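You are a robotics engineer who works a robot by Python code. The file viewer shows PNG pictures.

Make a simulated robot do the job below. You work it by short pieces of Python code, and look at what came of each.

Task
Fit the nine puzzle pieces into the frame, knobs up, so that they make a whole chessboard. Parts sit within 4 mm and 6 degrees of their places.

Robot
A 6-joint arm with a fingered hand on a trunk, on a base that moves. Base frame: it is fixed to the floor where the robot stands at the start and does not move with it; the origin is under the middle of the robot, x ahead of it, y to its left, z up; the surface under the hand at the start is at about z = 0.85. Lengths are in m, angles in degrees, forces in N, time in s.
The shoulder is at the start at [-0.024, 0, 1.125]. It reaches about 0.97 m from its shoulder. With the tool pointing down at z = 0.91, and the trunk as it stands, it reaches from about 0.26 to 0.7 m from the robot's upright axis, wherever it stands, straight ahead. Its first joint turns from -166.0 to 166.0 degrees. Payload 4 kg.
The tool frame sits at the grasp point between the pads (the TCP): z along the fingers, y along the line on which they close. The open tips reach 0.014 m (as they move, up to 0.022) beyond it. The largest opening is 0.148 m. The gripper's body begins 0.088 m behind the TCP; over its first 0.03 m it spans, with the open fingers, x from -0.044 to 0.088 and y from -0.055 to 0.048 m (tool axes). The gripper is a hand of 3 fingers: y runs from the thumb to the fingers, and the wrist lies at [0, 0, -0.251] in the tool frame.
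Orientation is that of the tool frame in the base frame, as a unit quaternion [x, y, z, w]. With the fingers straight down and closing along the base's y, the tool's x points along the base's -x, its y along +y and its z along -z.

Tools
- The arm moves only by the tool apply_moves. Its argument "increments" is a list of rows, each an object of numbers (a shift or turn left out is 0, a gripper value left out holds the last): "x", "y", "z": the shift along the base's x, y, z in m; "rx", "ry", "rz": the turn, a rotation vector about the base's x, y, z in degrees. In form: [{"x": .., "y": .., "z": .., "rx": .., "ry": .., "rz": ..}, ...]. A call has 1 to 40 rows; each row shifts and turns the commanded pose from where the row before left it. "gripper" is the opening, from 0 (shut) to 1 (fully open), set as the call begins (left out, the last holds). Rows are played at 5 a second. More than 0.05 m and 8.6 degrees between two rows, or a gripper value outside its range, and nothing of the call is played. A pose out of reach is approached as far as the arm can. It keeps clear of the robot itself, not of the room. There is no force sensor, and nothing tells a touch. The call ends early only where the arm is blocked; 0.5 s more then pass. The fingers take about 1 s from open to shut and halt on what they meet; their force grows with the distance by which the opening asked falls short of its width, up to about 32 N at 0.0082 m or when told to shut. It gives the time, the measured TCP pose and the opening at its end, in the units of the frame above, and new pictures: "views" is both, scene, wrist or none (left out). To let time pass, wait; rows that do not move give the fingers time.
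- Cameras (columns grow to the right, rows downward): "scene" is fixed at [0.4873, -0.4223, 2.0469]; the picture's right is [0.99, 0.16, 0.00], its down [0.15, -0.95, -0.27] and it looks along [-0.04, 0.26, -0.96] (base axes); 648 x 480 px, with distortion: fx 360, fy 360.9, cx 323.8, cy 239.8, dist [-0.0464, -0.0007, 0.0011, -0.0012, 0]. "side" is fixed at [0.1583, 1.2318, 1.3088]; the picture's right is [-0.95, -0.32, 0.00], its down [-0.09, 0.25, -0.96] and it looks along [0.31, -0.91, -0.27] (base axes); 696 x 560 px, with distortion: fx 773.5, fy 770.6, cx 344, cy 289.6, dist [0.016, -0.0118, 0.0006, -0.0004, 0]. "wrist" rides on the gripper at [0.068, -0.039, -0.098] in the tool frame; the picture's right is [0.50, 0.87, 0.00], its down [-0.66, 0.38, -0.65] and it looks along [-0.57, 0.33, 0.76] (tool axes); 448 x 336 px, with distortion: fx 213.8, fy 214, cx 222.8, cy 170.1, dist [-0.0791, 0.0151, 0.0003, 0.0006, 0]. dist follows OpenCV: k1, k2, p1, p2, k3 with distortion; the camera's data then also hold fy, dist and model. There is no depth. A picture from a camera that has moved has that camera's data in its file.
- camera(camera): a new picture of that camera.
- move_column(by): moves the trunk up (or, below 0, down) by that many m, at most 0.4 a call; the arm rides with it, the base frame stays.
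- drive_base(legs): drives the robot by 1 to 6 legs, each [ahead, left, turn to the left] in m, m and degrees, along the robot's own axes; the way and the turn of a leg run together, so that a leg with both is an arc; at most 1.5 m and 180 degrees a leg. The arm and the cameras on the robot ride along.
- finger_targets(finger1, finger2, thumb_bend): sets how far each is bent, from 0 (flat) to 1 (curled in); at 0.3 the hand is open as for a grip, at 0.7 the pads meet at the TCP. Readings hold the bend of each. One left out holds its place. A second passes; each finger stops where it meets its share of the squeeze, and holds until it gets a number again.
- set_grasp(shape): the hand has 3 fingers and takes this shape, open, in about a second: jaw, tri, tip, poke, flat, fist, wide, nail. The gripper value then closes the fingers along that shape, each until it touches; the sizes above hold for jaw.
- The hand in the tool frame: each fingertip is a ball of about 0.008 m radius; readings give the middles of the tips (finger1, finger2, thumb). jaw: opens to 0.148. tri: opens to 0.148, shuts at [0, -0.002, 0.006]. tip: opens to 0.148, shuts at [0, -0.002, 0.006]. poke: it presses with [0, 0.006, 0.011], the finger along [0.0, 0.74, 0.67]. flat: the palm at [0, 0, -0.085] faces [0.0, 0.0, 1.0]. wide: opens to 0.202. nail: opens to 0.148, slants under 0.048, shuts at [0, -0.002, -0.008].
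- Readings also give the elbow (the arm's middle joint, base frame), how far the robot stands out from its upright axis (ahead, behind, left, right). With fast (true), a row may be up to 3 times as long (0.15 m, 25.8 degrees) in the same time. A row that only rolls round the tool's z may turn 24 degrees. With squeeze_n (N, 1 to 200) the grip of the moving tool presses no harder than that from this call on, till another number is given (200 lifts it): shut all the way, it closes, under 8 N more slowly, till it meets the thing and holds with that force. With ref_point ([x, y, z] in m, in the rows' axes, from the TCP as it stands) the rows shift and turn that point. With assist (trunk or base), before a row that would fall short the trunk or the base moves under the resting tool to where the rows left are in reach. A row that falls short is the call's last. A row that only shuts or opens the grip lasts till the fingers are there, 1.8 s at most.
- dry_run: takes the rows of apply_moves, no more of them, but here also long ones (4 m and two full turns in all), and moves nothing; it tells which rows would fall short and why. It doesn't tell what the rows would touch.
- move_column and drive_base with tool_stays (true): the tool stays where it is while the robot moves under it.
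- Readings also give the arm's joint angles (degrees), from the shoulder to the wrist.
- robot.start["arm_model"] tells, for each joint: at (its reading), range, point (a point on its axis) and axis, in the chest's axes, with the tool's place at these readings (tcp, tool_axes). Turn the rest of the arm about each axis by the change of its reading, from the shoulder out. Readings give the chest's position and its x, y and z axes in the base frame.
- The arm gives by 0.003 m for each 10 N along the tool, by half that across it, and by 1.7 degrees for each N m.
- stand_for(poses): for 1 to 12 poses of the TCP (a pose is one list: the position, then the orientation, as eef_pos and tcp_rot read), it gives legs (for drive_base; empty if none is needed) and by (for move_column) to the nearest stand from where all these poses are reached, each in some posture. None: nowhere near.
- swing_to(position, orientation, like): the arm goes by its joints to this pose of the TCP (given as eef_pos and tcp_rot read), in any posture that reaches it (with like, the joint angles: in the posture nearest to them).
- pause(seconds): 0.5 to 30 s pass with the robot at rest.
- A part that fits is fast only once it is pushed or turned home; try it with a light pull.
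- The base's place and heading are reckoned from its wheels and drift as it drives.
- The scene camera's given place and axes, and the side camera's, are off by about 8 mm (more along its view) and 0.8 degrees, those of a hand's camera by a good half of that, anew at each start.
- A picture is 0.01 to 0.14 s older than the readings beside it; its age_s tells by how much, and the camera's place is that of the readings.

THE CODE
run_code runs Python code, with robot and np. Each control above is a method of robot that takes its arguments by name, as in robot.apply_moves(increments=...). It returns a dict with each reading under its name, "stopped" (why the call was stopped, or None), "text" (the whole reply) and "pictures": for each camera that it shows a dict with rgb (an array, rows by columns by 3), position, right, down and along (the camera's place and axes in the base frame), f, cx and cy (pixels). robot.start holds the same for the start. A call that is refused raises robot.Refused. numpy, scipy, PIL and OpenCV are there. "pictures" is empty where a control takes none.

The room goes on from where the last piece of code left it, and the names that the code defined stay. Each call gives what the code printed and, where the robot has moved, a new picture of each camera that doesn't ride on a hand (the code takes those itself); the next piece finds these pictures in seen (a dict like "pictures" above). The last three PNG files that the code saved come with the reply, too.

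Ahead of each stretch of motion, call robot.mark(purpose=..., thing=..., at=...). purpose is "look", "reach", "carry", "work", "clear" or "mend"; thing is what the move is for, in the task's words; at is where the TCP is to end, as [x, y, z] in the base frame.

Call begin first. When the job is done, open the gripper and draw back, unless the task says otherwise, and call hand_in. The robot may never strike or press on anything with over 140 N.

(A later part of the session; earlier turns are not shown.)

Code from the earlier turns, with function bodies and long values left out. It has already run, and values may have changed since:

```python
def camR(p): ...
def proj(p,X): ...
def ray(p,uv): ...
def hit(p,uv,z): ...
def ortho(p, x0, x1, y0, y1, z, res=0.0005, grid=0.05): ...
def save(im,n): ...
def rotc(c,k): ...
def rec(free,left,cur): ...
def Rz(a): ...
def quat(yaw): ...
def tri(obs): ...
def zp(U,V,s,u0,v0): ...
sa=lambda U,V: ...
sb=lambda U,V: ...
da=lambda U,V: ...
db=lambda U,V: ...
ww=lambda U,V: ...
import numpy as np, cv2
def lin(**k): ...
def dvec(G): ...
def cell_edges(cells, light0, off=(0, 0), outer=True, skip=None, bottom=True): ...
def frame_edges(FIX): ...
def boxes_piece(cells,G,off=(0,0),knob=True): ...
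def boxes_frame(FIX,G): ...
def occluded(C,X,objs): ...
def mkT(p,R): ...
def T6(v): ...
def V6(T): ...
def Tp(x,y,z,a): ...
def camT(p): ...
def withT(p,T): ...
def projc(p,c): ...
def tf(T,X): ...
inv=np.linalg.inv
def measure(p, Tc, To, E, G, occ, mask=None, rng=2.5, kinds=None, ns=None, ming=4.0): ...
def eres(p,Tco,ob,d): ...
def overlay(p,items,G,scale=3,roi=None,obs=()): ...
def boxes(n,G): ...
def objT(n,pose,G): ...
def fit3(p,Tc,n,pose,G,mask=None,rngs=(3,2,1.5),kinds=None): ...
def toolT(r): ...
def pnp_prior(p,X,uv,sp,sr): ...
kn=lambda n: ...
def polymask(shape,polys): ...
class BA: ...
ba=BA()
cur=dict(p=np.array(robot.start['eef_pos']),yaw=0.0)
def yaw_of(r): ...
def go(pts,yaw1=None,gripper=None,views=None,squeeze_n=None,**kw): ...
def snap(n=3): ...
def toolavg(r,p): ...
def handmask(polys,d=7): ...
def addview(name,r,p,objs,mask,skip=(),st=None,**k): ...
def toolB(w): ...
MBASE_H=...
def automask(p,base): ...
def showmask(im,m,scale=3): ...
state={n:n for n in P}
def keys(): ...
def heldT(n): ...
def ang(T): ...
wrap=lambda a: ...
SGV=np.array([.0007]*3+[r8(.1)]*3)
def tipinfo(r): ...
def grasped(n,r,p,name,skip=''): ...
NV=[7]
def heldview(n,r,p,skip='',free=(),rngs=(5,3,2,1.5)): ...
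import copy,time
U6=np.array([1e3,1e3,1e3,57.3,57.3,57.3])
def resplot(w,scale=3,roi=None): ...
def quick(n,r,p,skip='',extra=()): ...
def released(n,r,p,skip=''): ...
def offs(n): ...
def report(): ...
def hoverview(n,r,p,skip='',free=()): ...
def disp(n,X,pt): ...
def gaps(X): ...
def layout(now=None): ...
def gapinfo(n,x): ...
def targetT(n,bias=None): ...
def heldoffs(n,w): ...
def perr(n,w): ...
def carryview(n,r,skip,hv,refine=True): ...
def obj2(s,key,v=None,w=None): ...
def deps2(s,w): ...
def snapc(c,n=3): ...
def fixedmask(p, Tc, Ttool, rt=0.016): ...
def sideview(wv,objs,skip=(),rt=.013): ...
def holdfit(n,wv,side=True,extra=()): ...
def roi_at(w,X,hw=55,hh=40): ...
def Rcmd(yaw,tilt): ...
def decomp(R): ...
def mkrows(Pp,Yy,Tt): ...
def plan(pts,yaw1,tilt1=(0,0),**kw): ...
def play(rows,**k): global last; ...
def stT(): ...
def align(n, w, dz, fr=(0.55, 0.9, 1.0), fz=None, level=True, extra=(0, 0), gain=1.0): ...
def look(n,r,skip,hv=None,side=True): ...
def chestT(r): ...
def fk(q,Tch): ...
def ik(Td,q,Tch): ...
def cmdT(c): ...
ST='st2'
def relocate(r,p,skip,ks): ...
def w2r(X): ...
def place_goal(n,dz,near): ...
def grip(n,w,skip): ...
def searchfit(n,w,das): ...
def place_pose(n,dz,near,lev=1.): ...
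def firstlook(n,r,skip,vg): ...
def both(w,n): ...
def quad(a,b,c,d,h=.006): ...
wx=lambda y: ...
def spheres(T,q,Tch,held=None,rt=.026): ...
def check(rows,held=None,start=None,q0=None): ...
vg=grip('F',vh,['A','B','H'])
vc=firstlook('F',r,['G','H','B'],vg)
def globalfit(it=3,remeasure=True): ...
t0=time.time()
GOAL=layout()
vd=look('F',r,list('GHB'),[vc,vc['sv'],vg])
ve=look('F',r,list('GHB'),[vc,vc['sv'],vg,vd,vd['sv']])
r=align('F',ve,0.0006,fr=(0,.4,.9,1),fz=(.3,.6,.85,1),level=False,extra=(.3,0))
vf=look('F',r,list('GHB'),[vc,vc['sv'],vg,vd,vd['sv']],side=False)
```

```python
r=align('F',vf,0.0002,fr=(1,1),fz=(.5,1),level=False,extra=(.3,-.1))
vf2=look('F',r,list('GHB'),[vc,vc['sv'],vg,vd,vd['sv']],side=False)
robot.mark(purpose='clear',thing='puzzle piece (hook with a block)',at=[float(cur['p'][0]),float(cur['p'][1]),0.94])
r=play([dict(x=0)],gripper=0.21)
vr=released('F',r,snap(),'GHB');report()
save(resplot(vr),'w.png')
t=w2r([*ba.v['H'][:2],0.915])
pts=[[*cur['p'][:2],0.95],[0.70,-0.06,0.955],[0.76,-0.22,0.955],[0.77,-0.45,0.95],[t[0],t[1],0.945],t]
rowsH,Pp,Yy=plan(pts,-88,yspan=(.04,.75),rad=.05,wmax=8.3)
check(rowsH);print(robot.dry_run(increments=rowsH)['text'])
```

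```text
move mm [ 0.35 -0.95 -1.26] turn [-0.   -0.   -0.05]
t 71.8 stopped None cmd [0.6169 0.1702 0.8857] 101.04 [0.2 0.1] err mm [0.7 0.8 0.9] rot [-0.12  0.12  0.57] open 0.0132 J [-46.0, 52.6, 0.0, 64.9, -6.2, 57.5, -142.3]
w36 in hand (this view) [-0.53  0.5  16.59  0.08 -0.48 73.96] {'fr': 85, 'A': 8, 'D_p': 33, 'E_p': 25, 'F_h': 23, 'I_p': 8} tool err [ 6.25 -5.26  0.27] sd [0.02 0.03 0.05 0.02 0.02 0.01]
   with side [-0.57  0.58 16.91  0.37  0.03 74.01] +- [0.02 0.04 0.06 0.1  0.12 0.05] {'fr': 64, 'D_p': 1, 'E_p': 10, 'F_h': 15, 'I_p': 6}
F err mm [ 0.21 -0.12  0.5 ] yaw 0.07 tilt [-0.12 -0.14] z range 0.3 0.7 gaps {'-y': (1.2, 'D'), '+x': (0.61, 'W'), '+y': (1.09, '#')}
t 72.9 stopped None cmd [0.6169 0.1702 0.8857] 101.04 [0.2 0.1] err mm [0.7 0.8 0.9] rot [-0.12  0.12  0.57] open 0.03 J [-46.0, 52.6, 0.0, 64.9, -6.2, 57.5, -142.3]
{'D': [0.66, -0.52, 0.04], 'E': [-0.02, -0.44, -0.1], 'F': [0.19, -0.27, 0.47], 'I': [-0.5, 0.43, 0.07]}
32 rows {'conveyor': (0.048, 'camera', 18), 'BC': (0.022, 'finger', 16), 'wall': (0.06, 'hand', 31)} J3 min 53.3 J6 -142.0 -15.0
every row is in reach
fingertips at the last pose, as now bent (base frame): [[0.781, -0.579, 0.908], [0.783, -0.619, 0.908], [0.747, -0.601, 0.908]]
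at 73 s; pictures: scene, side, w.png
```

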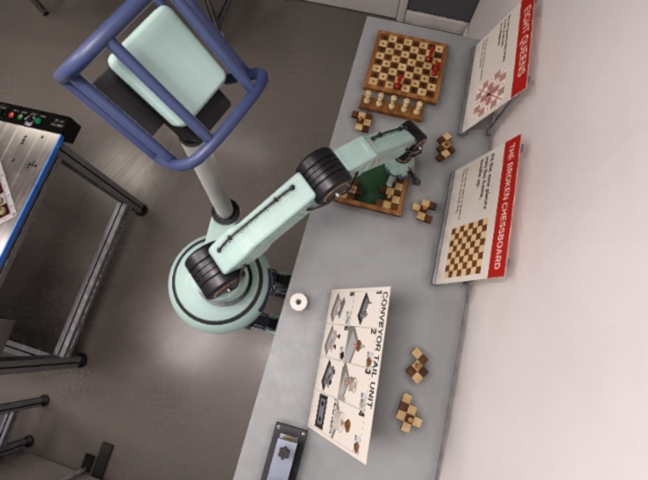

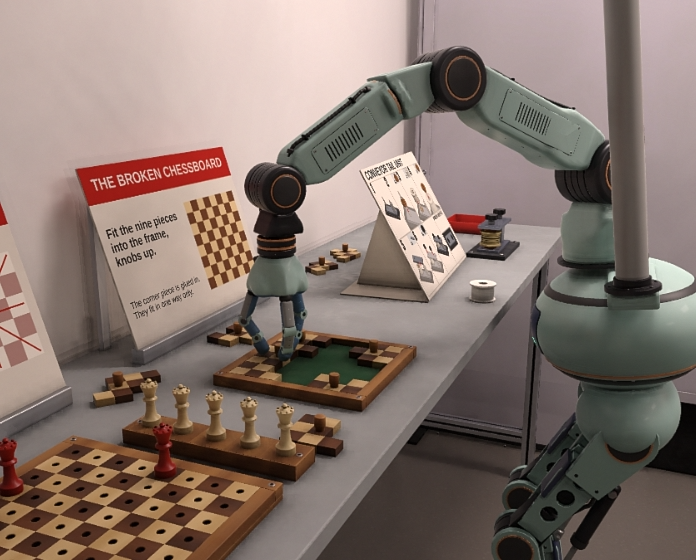

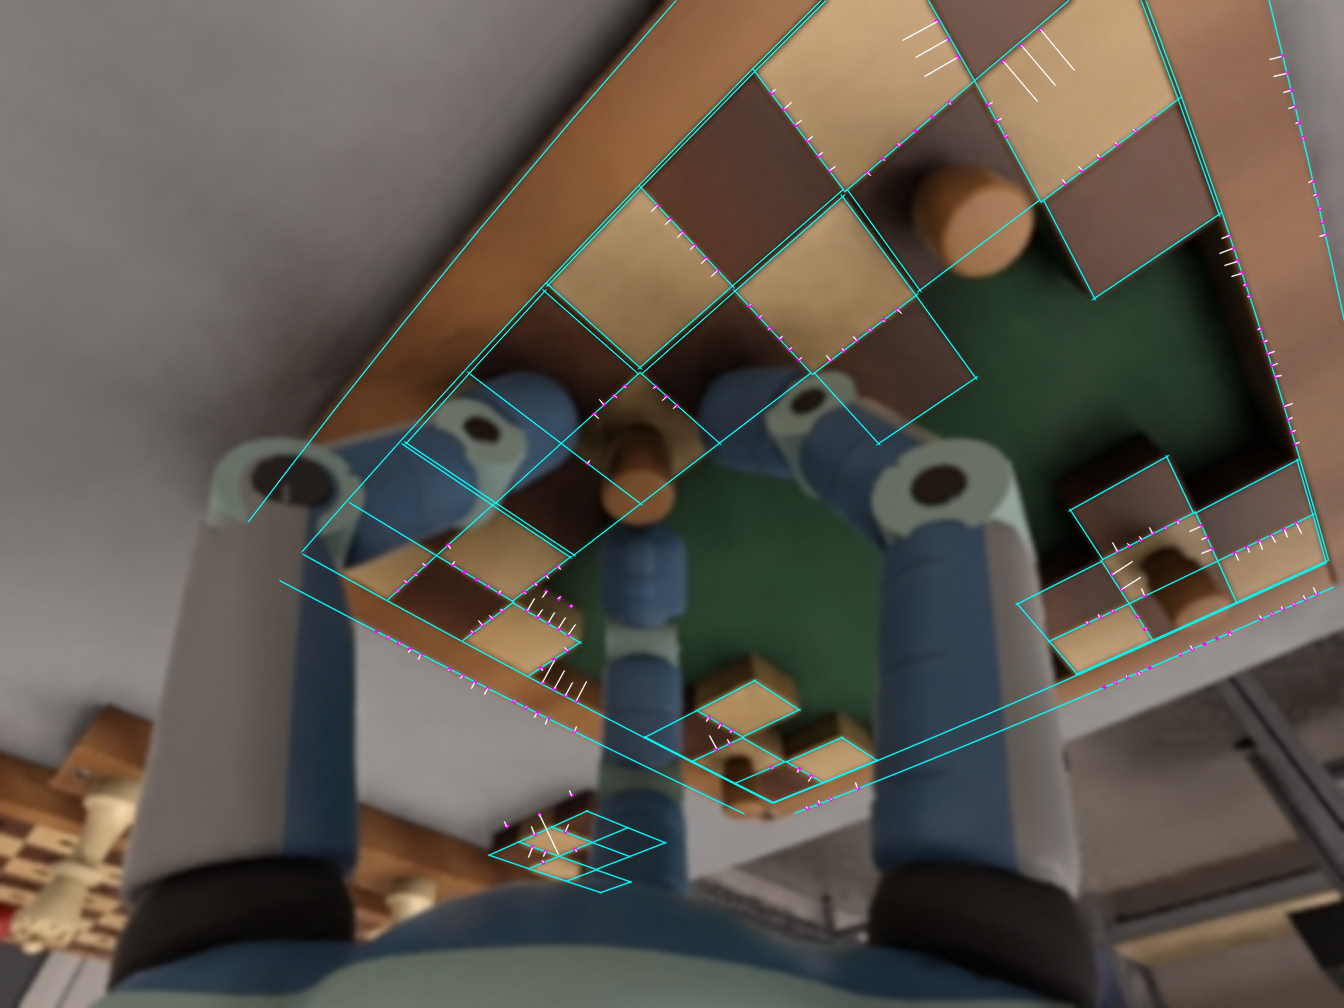

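```python
robot.mark(purpose='reach',thing='puzzle piece (cross with an arm) by its knob',at=[float(t[0]),float(t[1]),0.881])
pts=[[*cur['p'][:2],0.95],[0.69,-0.06,0.955],[0.742,-0.21,0.955],[0.768,-0.42,0.95],[t[0],t[1],0.945],t]
rowsH,Pp,Yy=plan(pts,-88,yspan=(.03,.58),rad=.05,wmax=8.3)
check(rowsH);print(robot.dry_run(increments=rowsH)['text'])
r=play(rowsH)
vh=hoverview('H',r,snap(),skip=['A','B','C','fr','D_p','E_p','F_p','I_p'])
save(resplot(vh),'a.png')
assert len(vh['obs']['H']['q'])>40
vg=grip('H',vh,['A','B','C','fr','D_p','E_p','F_p','I_p'])
save(resplot(vg),'w.png')
GOAL=layout();print({n:v.round(2).tolist() for n,v in GOAL.items()},gapinfo('H',GOAL['H']))
g,yw,tl=place_pose('H',0.024,-88+98);g=g-[.0015,0,.000];print(g,yw,tl)
rowsC,Pp,Yy=plan([[*cur['p'][:2],0.945],[0.765,-0.42,0.95],[0.74,-0.22,0.95],[0.68,-0.08,0.95],[g[0],g[1],0.945],g],yw,tl,yspan=(.55,.94),rad=.04,wmax=8.2)
check(rowsC,'H');print(robot.dry_run(increments=rowsC)['text'])
```

```text
35 rows {'conveyor': (0.064, 'finger', 34), 'BC': (0.044, 'finger', 19), 'wall': (0.06, 'hand', 34)} J3 min 53.3 J6 -142.0 0.0
every row is in reach
fingertips at the last pose, as now bent (base frame): [[0.782, -0.579, 0.909], [0.783, -0.619, 0.908], [0.748, -0.6, 0.909]]
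t 80.4 stopped None cmd [ 0.7695 -0.5999  0.9147] -88.0 [-0. -0.] err mm [ 1.  -1.5  0.6] rot [0.24 0.25 0.59] open 0.0298 J [27.6, 54.7, 0.0, 52.6, 3.9, 66.4, -31.3]
w38 H pose change [ 0.03 -0.01  0.04] knob-tool [ -1.45   0.31 -52.01] tool err [ 3.54 -6.42 -0.25] n {'H': 69} res 0.63
t 81.2 stopped None cmd [ 0.7675 -0.5995  0.8819] -88.0 [-0. -0.] err mm [3.  1.8 1.2] rot [0.16 0.33 0.59] open 0.0298 J [27.2, 56.6, 0.0, 54.1, 4.0, 63.0, -31.1]
t 82.4 stopped None cmd [ 0.7675 -0.5995  0.8819] -88.0 [-0. -0.] err mm [2.9 1.8 1.3] rot [0.16 0.16 0.59] open 0.0161 J [27.2, 56.5, 0.0, 54.2, 4.0, 62.9, -31.1]
tips r [12.  11.6 11.5] centre [0.2 0.2] R 11.7 [0.69, 0.69, 0.66]
w39 in hand [-0.04  0.28 18.61 -0.84 -0.49 75.55] +- [0.06 0.07 0.12 0.2  0.18 0.09] turn by grip 0.8 {'G': 2, 'H_h': 46}
{'D': [0.66, -0.52, 0.04], 'E': [-0.02, -0.44, -0.1], 'F': [0.19, -0.27, 0.47], 'I': [-0.5, 0.43, 0.07], 'A': [0.15, -0.13, 0.04], 'B': [0.02, -0.2, 0.09], 'C': [-0.19, -0.0, 0.2], 'G': [-0.16, -0.02, 0.02], 'H': [0.33, -0.24, -0.08]} {'+x': (1.12, 'F'), '-y': (0.74, 'W'), '-x': (1.35, 'E'), '+y': (0.67, 'F')}
[0.55823656 0.09739087 0.91090704] 9.836031697744062 [-0.9141101   0.34131986]
27 rows {'conveyor': (0.043, 'piece', 0), 'BC': (0.044, 'piece', 12), 'wall': (0.062, 'hand', 1)} J3 min 54.5 J6 -50.0 7.0
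every row is in reach
fingertips at the last pose, as now bent (base frame): [[0.548, 0.102, 0.907], [0.568, 0.105, 0.906], [0.561, 0.086, 0.907]]
at 82 s; pictures: scene, side, a.png, w.png
```

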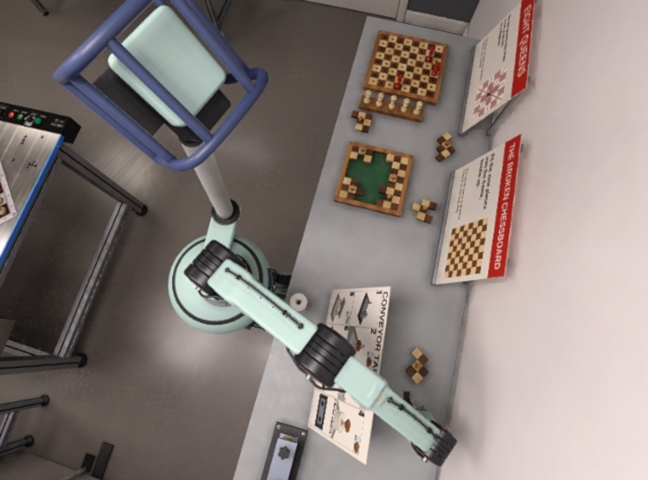

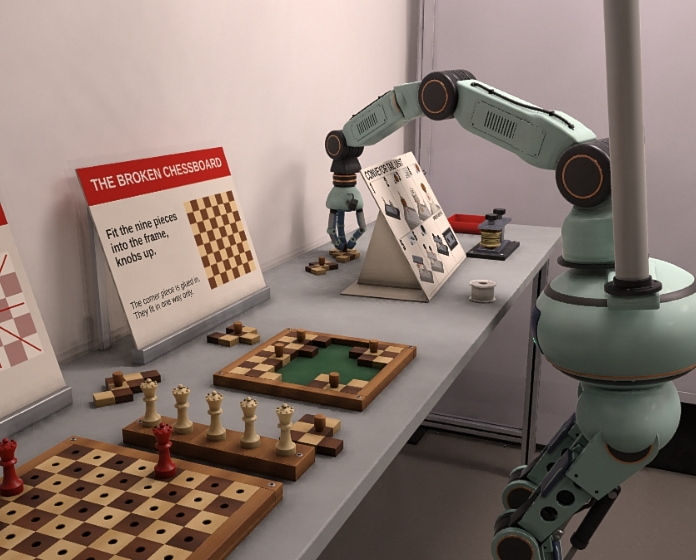

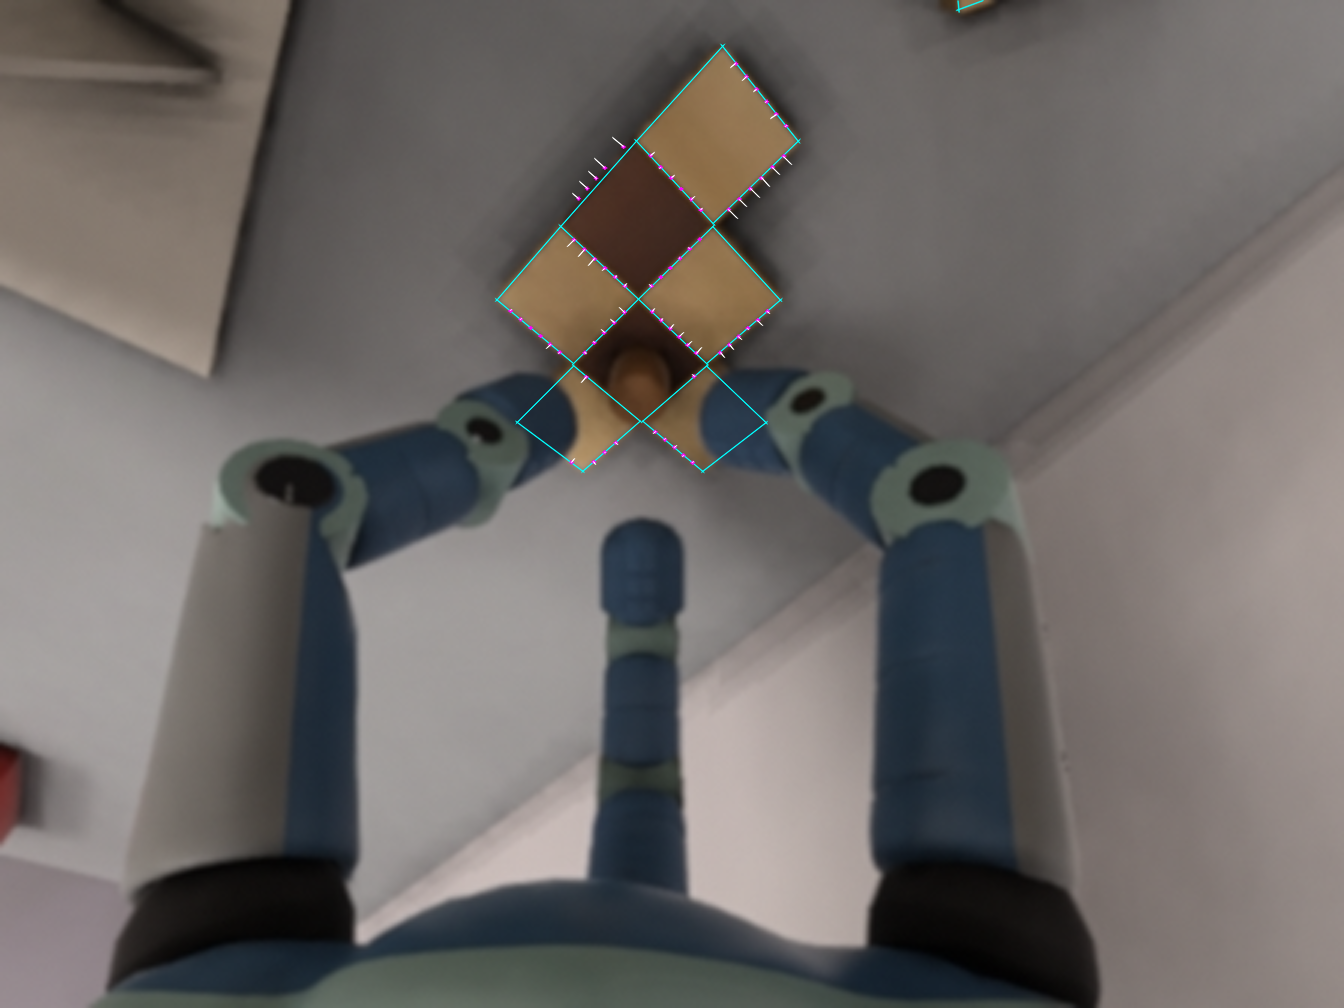

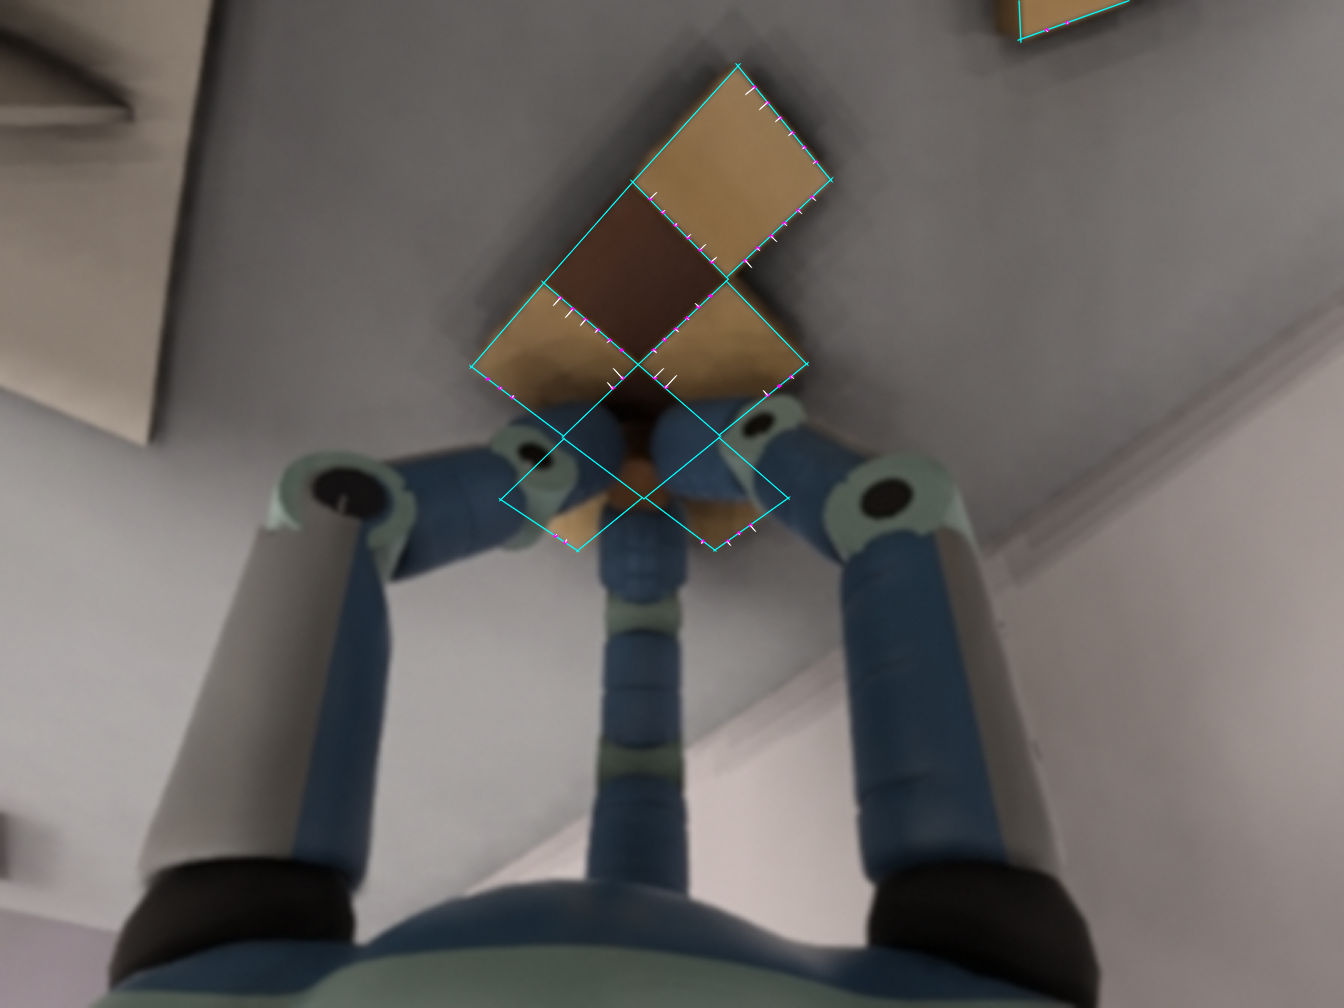

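```python
def firstlook(n,r,skip,vg):
    x=ba.v[n+'_h'].copy();ba.prior[n+'_h']=(np.r_[x[0],x[1],x[2],x[3]*.6,x[4]*.6,x[5]],np.array([.0008,.001,.001,.02,.02,.08]))
    name='w%d'%NV[0];NV[0]+=1;p=snap()
    w=addview(name,r,p,keys(),automask(p,MBASE_H),skip=list(skip)+[n+'_h'],st=ST)
    if ST: ba.prior[name]=(np.zeros(6),SGV*[3,3,1.5,1,1,2])
    for rng in(6,4,2.5):
        ba.meas(w,rng);ba.solve(free=[name],views=[w],it=3)
    w['skip'].remove(n+'_h');searchfit(n,w,(0,-2,2))
    print(name,'in hand',(ba.v[n+'_h']*U6).round(2),'at grip',(x*U6).round(2),{k:len(o['q']) for k,o in w['obs'].items()},'view',(ba.v[name]*U6).round(2),'sd',(ba.sd[name]*U6).round(2))
    # did it move in the hand since the grip picture?
    ob=vg['obs'].get(n+'_h');e=eres(vg['p'],inv(ba.cam(vg))@ba.obj(n+'_h',w=vg),ob,dvec(ba.G()));same=np.median(np.abs(e))<.22
    print('   grip picture residual',np.median(np.abs(e)).round(2),'kept' if same else 'dropped')
    if not same: vg['skip'].append(n+'_h');vg['obs'].pop(n+'_h',None)
    holdfit(n,w,extra=[vg] if same else []);perr(n,w);return w
robot.mark(purpose='carry',thing='puzzle piece (cross with an arm) to its place in the frame',at=[float(g[0]),float(g[1]),float(g[2]-.024)])
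r=play(rowsC+[dict(x=0)]);tipinfo(r)
vc=firstlook('H',r,['G','B'],vg);both(vc,'H')
```

```text
t 88.2 stopped None cmd [0.5582 0.0974 0.9109] 9.84 [-0.9  0.3] err mm [-0.2  0.9  2.3] rot [-0.19  0.49  0.37] open 0.0161 J [-45.6, 37.5, 0.0, 90.7, -7.6, 48.0, -49.4]
tips r [12.  11.6 11.5] centre [0.2 0.2] R 11.7 [0.69, 0.69, 0.66]
w40 in hand [-0.04  0.4  18.57 -0.82 -0.69 75.49] at grip [-0.04  0.28 18.61 -0.84 -0.49 75.55] {'fr': 107, 'A': 29, 'C': 4, 'D_p': 7, 'E_p': 31, 'F_p': 2, 'H_h': 41, 'I_p': 15} view [-0.09  0.2   0.24  0.06 -0.07 -0.18] sd [0.04 0.03 0.05 0.01 0.02 0.01]
   grip picture residual 0.15 kept
   with side [-0.1   0.43 18.79 -0.64 -0.75 75.53] +- [0.04 0.05 0.07 0.14 0.12 0.07] {'fr': 57, 'D_p': 4, 'E_p': 10, 'F_p': 8, 'H_h': 23, 'I_p': 6}
H err mm [-1.56  0.07 25.19] yaw 0.47 tilt [0.08 0.33] z range 25.0 25.5 gaps {'+x': (2.65, 'D'), '-y': (0.26, 'W'), '-x': (-0.31, 'E'), '+y': (0.63, 'F')}
at 88 s; pictures: scene, side, w.png, a.png
```

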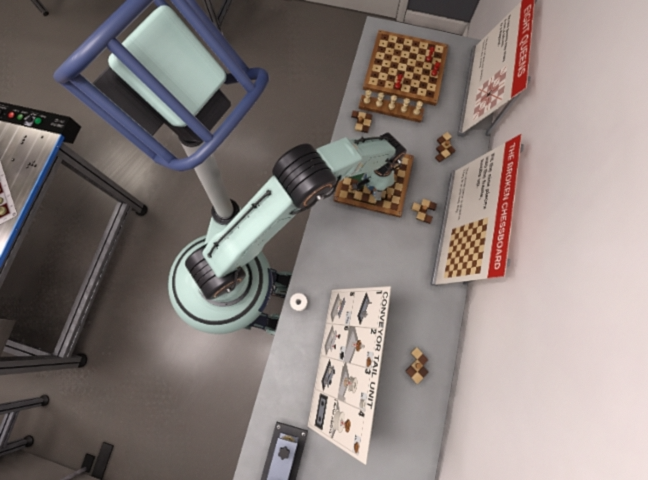

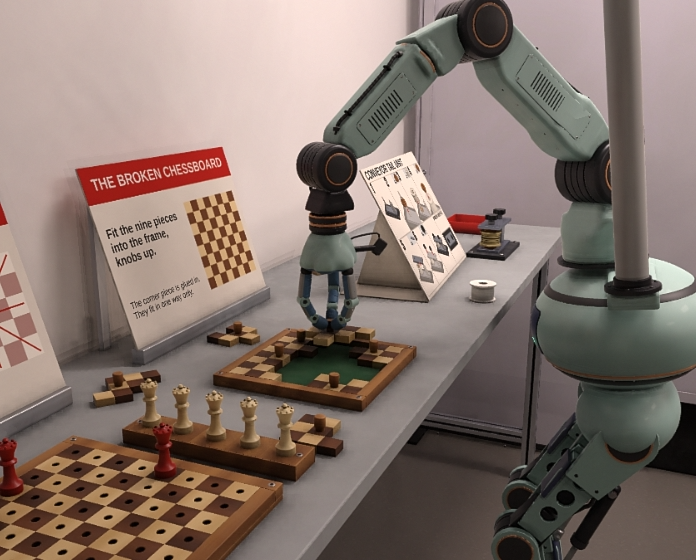

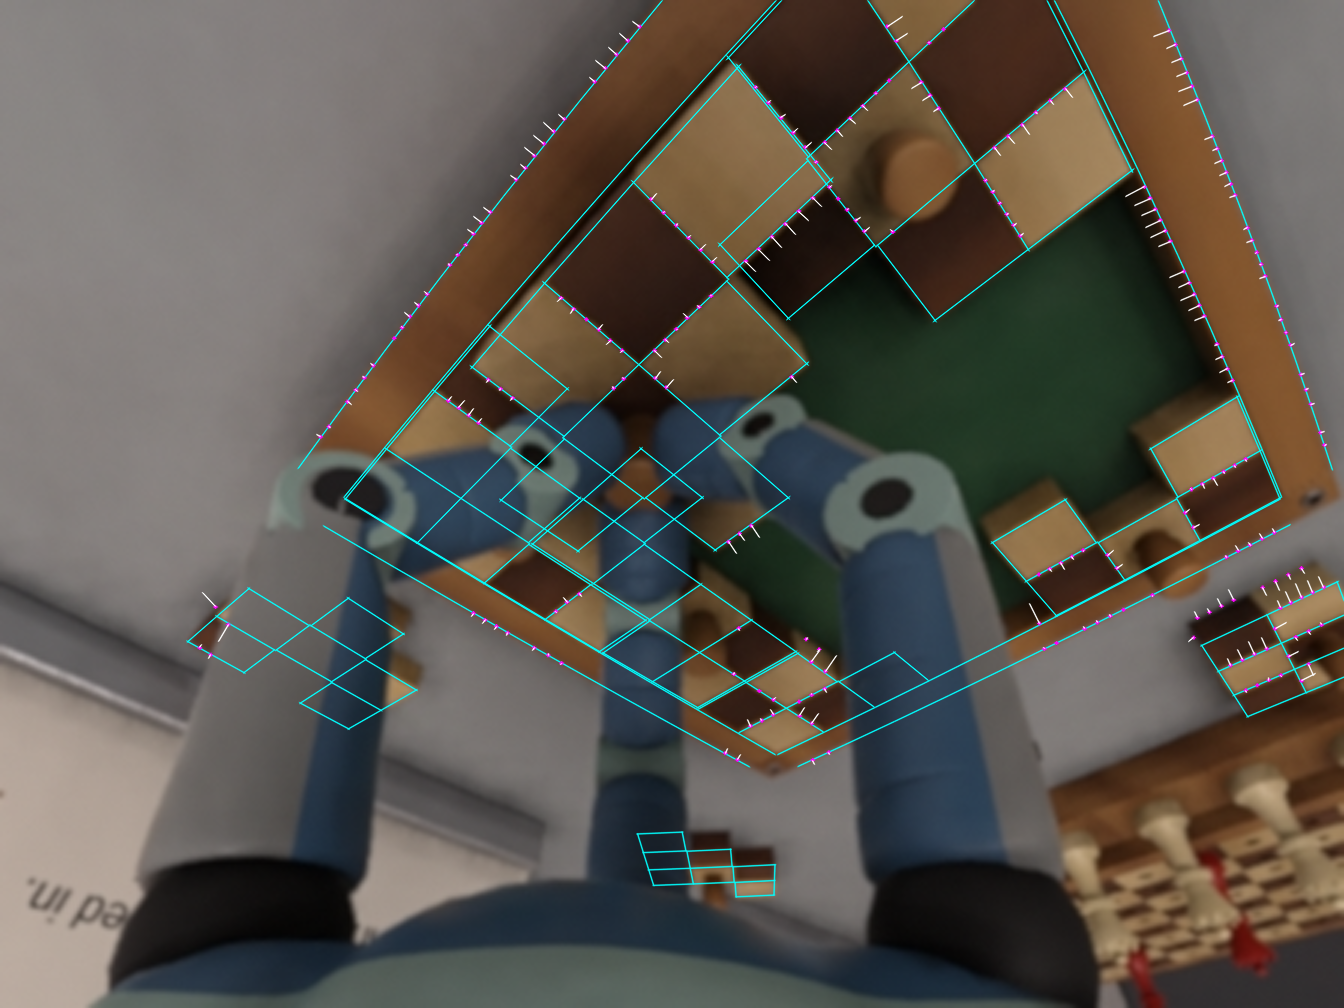

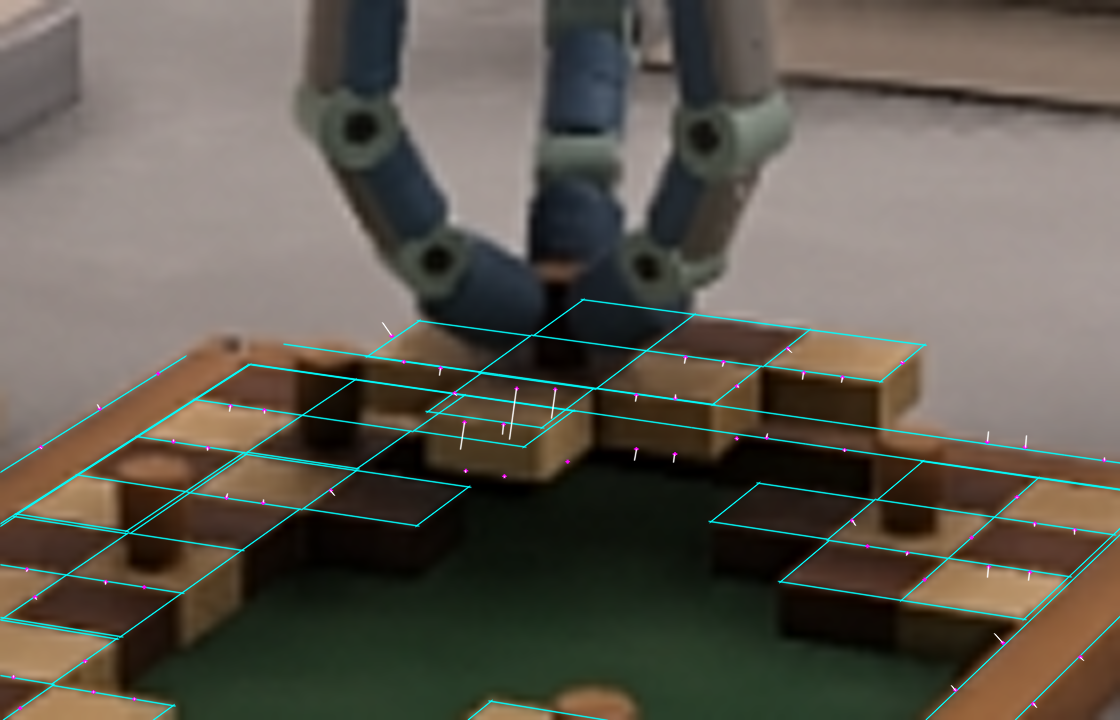

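```python
def refresh(n,w):
    pk=[k for k in state.values() if k.endswith('_p')]
    vs_=[v for v in ba.views if any(k in v['obs'] for k in pk+[n+'_h'])]
    ba.solve(free=pk+[w['name'],n+'_h'],views=vs_,it=3);report()
    GOAL.update(layout());print('goal',GOAL[n].round(2),gapinfo(n,GOAL[n]));perr(n,w)
ba.prior['F_p']=(ba.v['F_p'].copy(),np.array([.002,.002,.03]))
refresh('H',vc)
hv=[vc,vc['sv'],vg]
r=align('H',vc,0.0142,fr=(.8,1,1),fz=(.3,.7,1),level=False)
vd=look('H',r,list('GB'),hv);hv+=[vd,vd['sv']]
```

```text
{'D': [0.64, -0.53, 0.07], 'E': [-0.04, -0.42, -0.28], 'F': [0.17, -0.26, 0.49], 'I': [-0.48, 0.52, 0.04]}
goal [ 0.31 -0.26 -0.07] {'+x': (1.14, 'F'), '-y': (0.72, 'W'), '-x': (1.31, 'E'), '+y': (0.59, 'E')}
H err mm [-1.51  0.1  25.22] yaw 0.45 tilt [0.08 0.35] z range 25.0 25.5 gaps {'+x': (2.63, 'D'), '-y': (0.3, 'W'), '-x': (-0.31, 'E'), '+y': (0.6, 'F')}
  move mm [  1.51  -0.1  -11.02] turn [ 0.    0.   -0.45]
t 89.3 stopped None cmd [0.5597 0.0973 0.8999] 9.39 [-0.9  0.3] err mm [ 0.8 -0.3  1.2] rot [0.06 0.27 0.13] open 0.0161 J [-45.2, 38.9, 0.0, 90.4, -7.6, 46.8, -49.1]
w41 in hand (this view) [ 0.04  0.4  18.51 -0.81 -0.49 75.56] {'fr': 101, 'A': 19, 'C': 3, 'D_p': 7, 'E_p': 29, 'F_p': 2, 'H_h': 42, 'I_p': 15} tool err [ 6.38 -6.34  0.77] sd [0.03 0.02 0.05 0.02 0.02 0.01]
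   with side [-0.09  0.46 18.79 -0.61 -0.75 75.52] +- [0.03 0.04 0.06 0.11 0.1  0.05] {'fr': 55, 'D_p': 4, 'E_p': 10, 'F_p': 8, 'H_h': 22, 'I_p': 6}
H err mm [ 1.79 -0.93 13.3 ] yaw -0.12 tilt [0.08 0.27] z range 13.1 13.5 gaps {'+x': (-0.8, 'F'), '-y': (-0.08, 'W'), '-x': (3.19, 'E'), '+y': (1.29, 'E')}
at 89 s; pictures: scene, side
```

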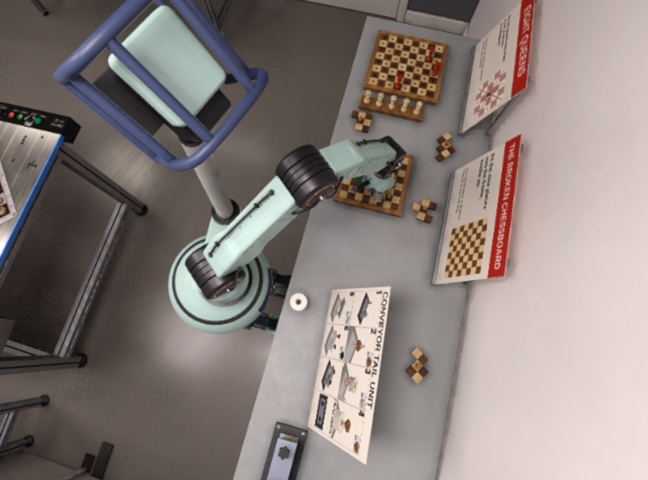

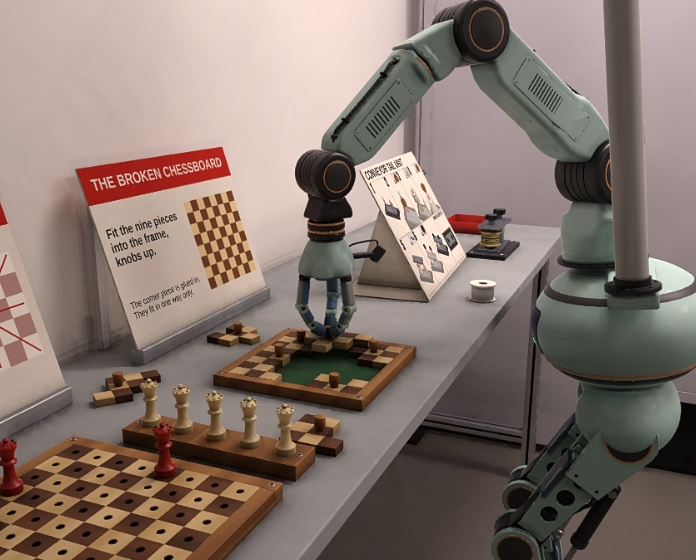

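```python
r=align('H',vd,0.0127,fr=(.6,1),fz=(.5,1),level=False,gain=.8)
ve=look('H',r,list('GB'),hv)
```

```text
move mm [-1.44  0.74 -0.6 ] turn [-0.    0.    0.12]
t 89.9 stopped None cmd [0.5583 0.098  0.8993] 9.51 [-0.9  0.3] err mm [0.9 0.5 0.8] rot [0.06 0.27 0.01] open 0.0161 J [-45.3, 39.0, 0.0, 90.4, -7.7, 46.6, -48.9]
w42 in hand (this view) [ 0.    0.43 18.58 -0.82 -0.54 75.56] {'fr': 106, 'A': 19, 'C': 4, 'D_p': 6, 'E_p': 30, 'F_p': 1, 'H_h': 42, 'I_p': 15} tool err [ 6.63 -6.31  0.19] sd [0.03 0.02 0.05 0.02 0.02 0.01]
   with side [-0.09  0.47 18.8  -0.6  -0.74 75.53] +- [0.03 0.03 0.05 0.1  0.08 0.05] {'fr': 55, 'D_p': 4, 'E_p': 10, 'F_p': 8, 'H_h': 21, 'I_p': 6}
H err mm [ 0.59 -0.15 12.1 ] yaw -0.11 tilt [0.09 0.27] z range 11.9 12.4 gaps {'+x': (0.47, 'F'), '-y': (0.6, 'W'), '-x': (1.93, 'E'), '+y': (0.62, 'E')}
at 90 s; pictures: scene, side
```

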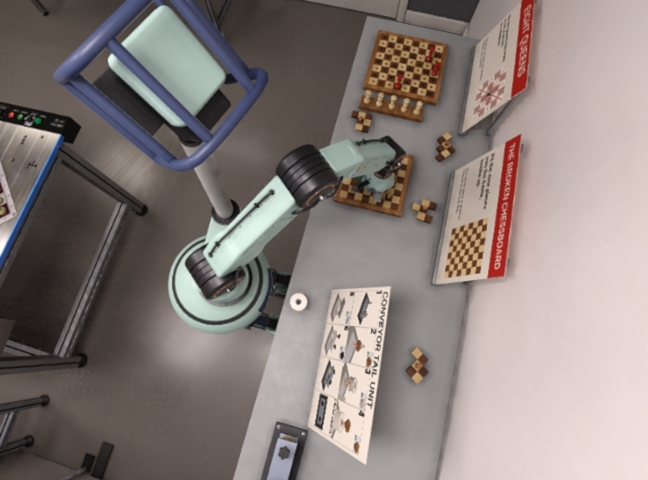

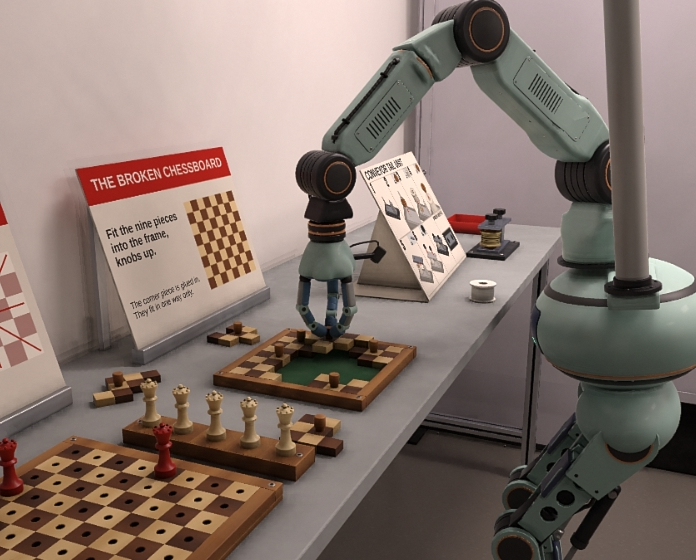

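```python
def entered(n,w,dzmax):
    # judged from this picture alone, so that a piece caught on an edge shows
    keep=copy.deepcopy(ba.v);pr=ba.prior[n+'_h'];ba.prior[n+'_h']=(keep[n+'_h'].copy(),np.array([.001,.001,.002,.05,.05,.05]))
    for rng in(4,2.5,1.5):
        ba.meas(w,rng);ba.solve(free=[n+'_h'],views=[w],it=3)
    d=(ba.v[n+'_h']-keep[n+'_h'])*U6;print('   shift in hand',d.round(2));e,ey,dc=perr(n,w)
    ba.v=keep;ba.prior[n+'_h']=pr
    return dc[:,2].max()<dzmax and np.abs(d[3:5]).max()<2
r=align('H',ve,0.008,fr=(1,1,1),fz=(.25,.6,1),level=False,gain=.8)
vf=look('H',r,list('GB'),hv,side=False)
ok=entered('H',vf,.0105);print(ok)
if ok:
    r=align('H',vf,0.0004,fr=(.5,1,1),fz=(.4,.8,1),level=False,gain=.8)
    vf=look('H',r,list('GB'),hv,side=False);entered('H',vf,.003)
save(resplot(vf),'w.png')
```

```text
move mm [-0.47  0.12 -4.1 ] turn [ 0.   -0.    0.11]
t 90.7 stopped None cmd [0.5578 0.0981 0.8952] 9.62 [-0.9  0.3] err mm [ 0.7 -1.  -0.8] rot [-0.07  0.38  0.47] open 0.0161 J [-45.4, 39.3, 0.0, 90.7, -7.8, 46.1, -49.2]
w43 in hand (this view) [-0.02  0.43 18.61 -0.84 -0.61 75.57] {'fr': 104, 'A': 22, 'C': 5, 'D_p': 5, 'E_p': 31, 'F_p': 1, 'H_h': 44, 'I_p': 15} tool err [ 5.56 -5.99  0.44] sd [0.03 0.02 0.05 0.01 0.02 0.01]
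   with side [-0.08  0.46 18.76 -0.64 -0.74 75.53] +- [0.03 0.03 0.05 0.1  0.09 0.05] {'fr': 55, 'D_p': 4, 'E_p': 10, 'F_p': 8, 'H_h': 22, 'I_p': 6}
H err mm [-0.99  0.25  8.33] yaw 0.48 tilt [0.18 0.28] z range 8.1 8.7 gaps {'+x': (2.11, 'D'), '-y': (0.45, 'W'), '-x': (0.19, 'E'), '+y': (0.4, 'F')}
   shift in hand [ 0.06 -0.03 -0.15 -0.2   0.12  0.04]
H err mm [-1.07  0.24  8.48] yaw 0.51 tilt [0.34 0.11] z range 8.2 8.9 gaps {'+x': (2.16, 'D'), '-y': (0.4, 'W'), '-x': (0.11, 'E'), '+y': (0.41, 'F')}
True
  move mm [ 0.79 -0.2  -7.93] turn [-0.    0.   -0.48]
t 91.5 stopped None cmd [0.5586 0.0979 0.8873] 9.14 [-0.9  0.4] err mm [1.6 0.2 0. ] rot [-0.06  0.26  0.5 ] open 0.0161 J [-45.2, 40.2, 0.0, 90.5, -7.8, 45.4, -48.8]
w44 in hand (this view) [ 0.04  0.49 18.64 -0.87 -0.59 75.73] {'fr': 92, 'A': 10, 'C': 4, 'D_p': 4, 'E_p': 30, 'F_p': 1, 'H_h': 34, 'I_p': 15} tool err [ 6.73 -5.96  0.29] sd [0.03 0.02 0.05 0.02 0.02 0.02]
   with side [-0.07  0.47 18.76 -0.66 -0.76 75.56] +- [0.03 0.03 0.05 0.1  0.1  0.05] {'fr': 55, 'D_p': 4, 'E_p': 10, 'F_p': 8, 'H_h': 22, 'I_p': 6}
H err mm [0.98 0.12 0.25] yaw -0.02 tilt [0.13 0.22] z range 0.1 0.5 gaps {'+x': (0.16, 'F'), '-y': (0.92, 'W'), '-x': (2.28, 'E'), '+y': (0.39, 'E')}
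   shift in hand [ 0.11  0.02 -0.12 -0.22  0.15  0.16]
H err mm [0.85 0.15 0.37] yaw 0.14 tilt [0.32 0.03] z range 0.1 0.8 gaps {'+x': (0.4, 'F'), '-y': (0.89, 'W'), '-x': (2.11, 'E'), '+y': (0.43, 'F')}
at 92 s; pictures: scene, side, w.png
```

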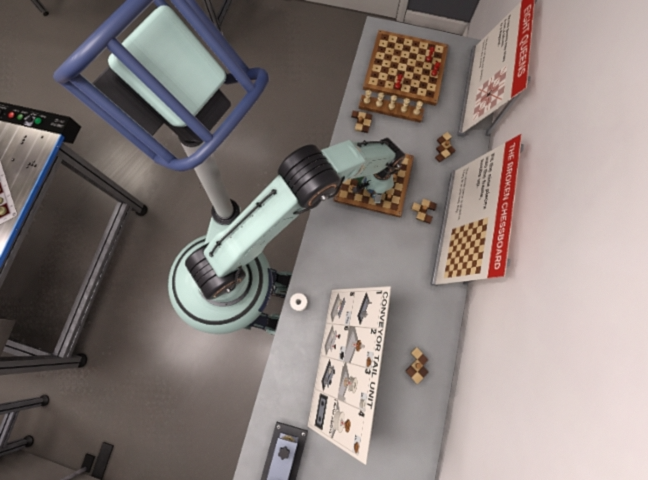

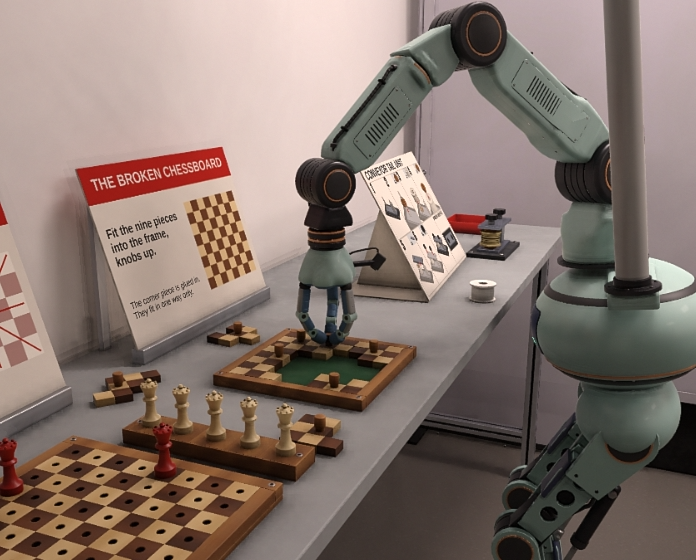

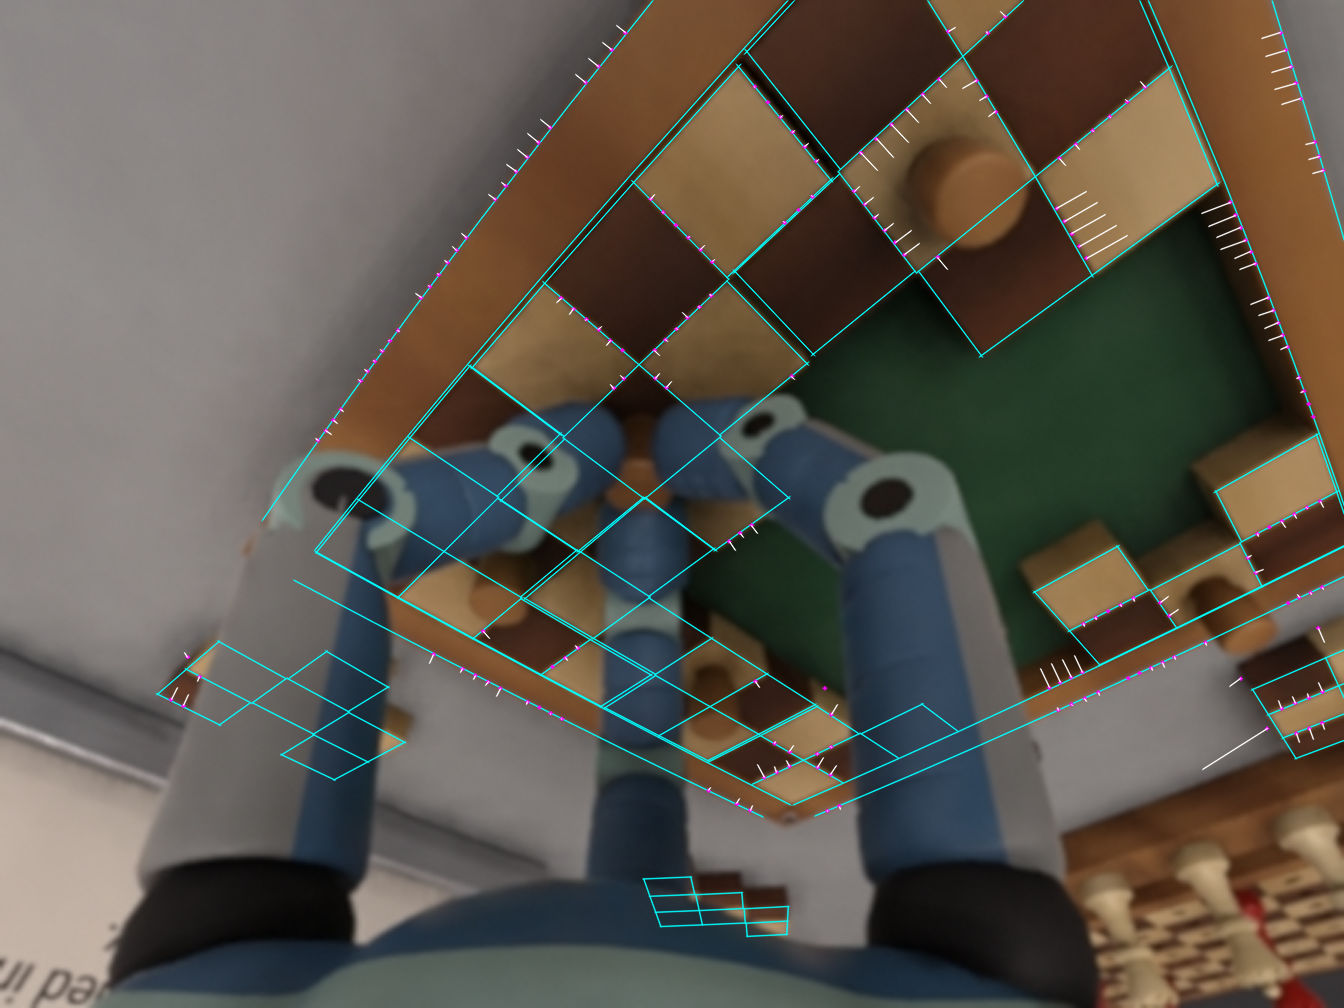

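```python
robot.mark(purpose='clear',thing='puzzle piece (cross with an arm)',at=[float(cur['p'][0]),float(cur['p'][1]),0.94])
r=play([dict(x=0)],gripper=0.21)
vr=released('H',r,snap(),'GB');report();ba.prior['H_p']=(ba.v['H_p'].copy(),np.array([.002,.002,.03]))
save(resplot(vr),'b.png')
t=w2r([*ba.v['G'][:2],0.915])
pts=[[*cur['p'][:2],0.95],[0.68,-0.06,0.955],[0.742,-0.21,0.955],[t[0],t[1],0.95],t]
rowsG,Pp,Yy=plan(pts,52,yspan=(.06,.5),rad=.05,wmax=8.3)
check(rowsG);dr=robot.dry_run(increments=rowsG)['text'];print(dr);assert 'every row' in dr
robot.mark(purpose='reach',thing='puzzle piece (block with a step) by its knob',at=[float(t[0]),float(t[1]),0.881])
r=play(rowsG)
far=['A','B','C','fr','D_p','E_p','F_p','I_p','H_p']
vh=hoverview('G',r,snap(),skip=far)
save(resplot(vh),'a.png')
assert len(vh['obs']['G']['q'])>35
vg=grip('G',vh,far)
save(resplot(vg),'w.png')
GOAL=layout();print({n:v.round(2).tolist() for n,v in GOAL.items()},gapinfo('G',GOAL['G']))
g,yw,tl=place_pose('G',0.024,52+33);g=g-[.0015,0,.000];print(g,yw,tl)
rowsC,Pp,Yy=plan([[*cur['p'][:2],0.945],[0.742,-0.22,0.95],[0.68,-0.06,0.95],[g[0],g[1],0.945],g],yw,tl,yspan=(.5,.92),rad=.04,wmax=8.2)
check(rowsC,'G');print(robot.dry_run(increments=rowsC)['text'])
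```

```text
t 92.7 stopped None cmd [0.5586 0.0979 0.8873] 9.14 [-0.9  0.4] err mm [ 1.8 -0.   0.9] rot [-0.07  0.38  0.5 ] open 0.0324 J [-45.2, 40.3, 0.0, 90.5, -7.8, 45.3, -48.9]
{'D': [0.64, -0.53, 0.07], 'E': [-0.04, -0.42, -0.28], 'F': [0.17, -0.26, 0.49], 'H': [1.08, 0.05, 0.03], 'I': [-0.48, 0.52, 0.04]}
19 rows {'conveyor': (0.066, 'finger', 18), 'BC': (0.057, 'finger', 9), 'wall': (0.066, 'hand', 18)} J3 min 71.9 J6 -157.0 -48.0
every row is in reach
fingertips at the last pose, as now bent (base frame): [[0.754, -0.451, 0.908], [0.778, -0.419, 0.909], [0.794, -0.457, 0.909]]
t 96.9 stopped None cmd [ 0.7747 -0.4428  0.9147] 52.0 [-0. -0.] err mm [ 0.8  0.2 -1.1] rot [-0.05  0.1   0.21] open 0.0317 J [14.0, 44.7, 0.0, 71.8, 2.1, 56.3, -157.1]
w46 G pose change [-0.    0.    0.02] knob-tool [ -1.61  -0.56 -51.34] tool err [ 4.22 -5.56 -0.92] n {'G': 73} res 1.83
t 97.9 stopped None cmd [ 0.7734 -0.4438  0.8826] 52.0 [-0.  0.] err mm [-0.1 -0.4  0.4] rot [-0.05  0.1   0.21] open 0.0317 J [14.1, 47.1, 0.0, 72.7, 2.2, 52.9, -157.4]
t 99.0 stopped None cmd [ 0.7734 -0.4438  0.8826] 52.0 [-0.  0.] err mm [ 0.  -0.4  0.5] rot [-0.05  0.1   0.21] open 0.0132 J [14.1, 47.1, 0.0, 72.8, 2.2, 52.9, -157.4]
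tips r [13.7 12.4 10.4] centre [0.8 1.8] R 12.3 [0.68, 0.69, 0.67]
w47 in hand [ 0.3   1.2  18.5  -0.74 -0.62 12.27] +- [0.09 0.04 0.14 0.18 0.23 0.08] turn by grip 11.55 {'G_h': 48}
{'D': [0.64, -0.53, 0.07], 'E': [-0.04, -0.42, -0.28], 'F': [0.17, -0.26, 0.49], 'H': [1.08, 0.05, 0.03], 'I': [-0.48, 0.52, 0.04], 'A': [0.21, 0.02, 0.08], 'B': [0.05, -0.14, 0.1], 'C': [-0.17, 0.07, 0.22], 'G': [-0.16, 0.04, 0.03]} {'+x': (0.99, 'F'), '+y': (0.93, '#'), '-x': (1.31, 'I')}
[0.56900445 0.22749708 0.9108039 ] 73.22328684074284 [-0.81191801 -0.53259754]
22 rows {'conveyor': (0.058, 'piece', 0), 'BC': (0.047, 'piece', 8), 'wall': (0.067, 'hand', 0)} J3 min 60.2 J6 -157.0 -106.0
every row is in reach
fingertips at the last pose, as now bent (base frame): [[0.561, 0.218, 0.906], [0.566, 0.239, 0.906], [0.58, 0.225, 0.906]]
at 99 s; pictures: scene, side, b.png, a.png, w.png
```

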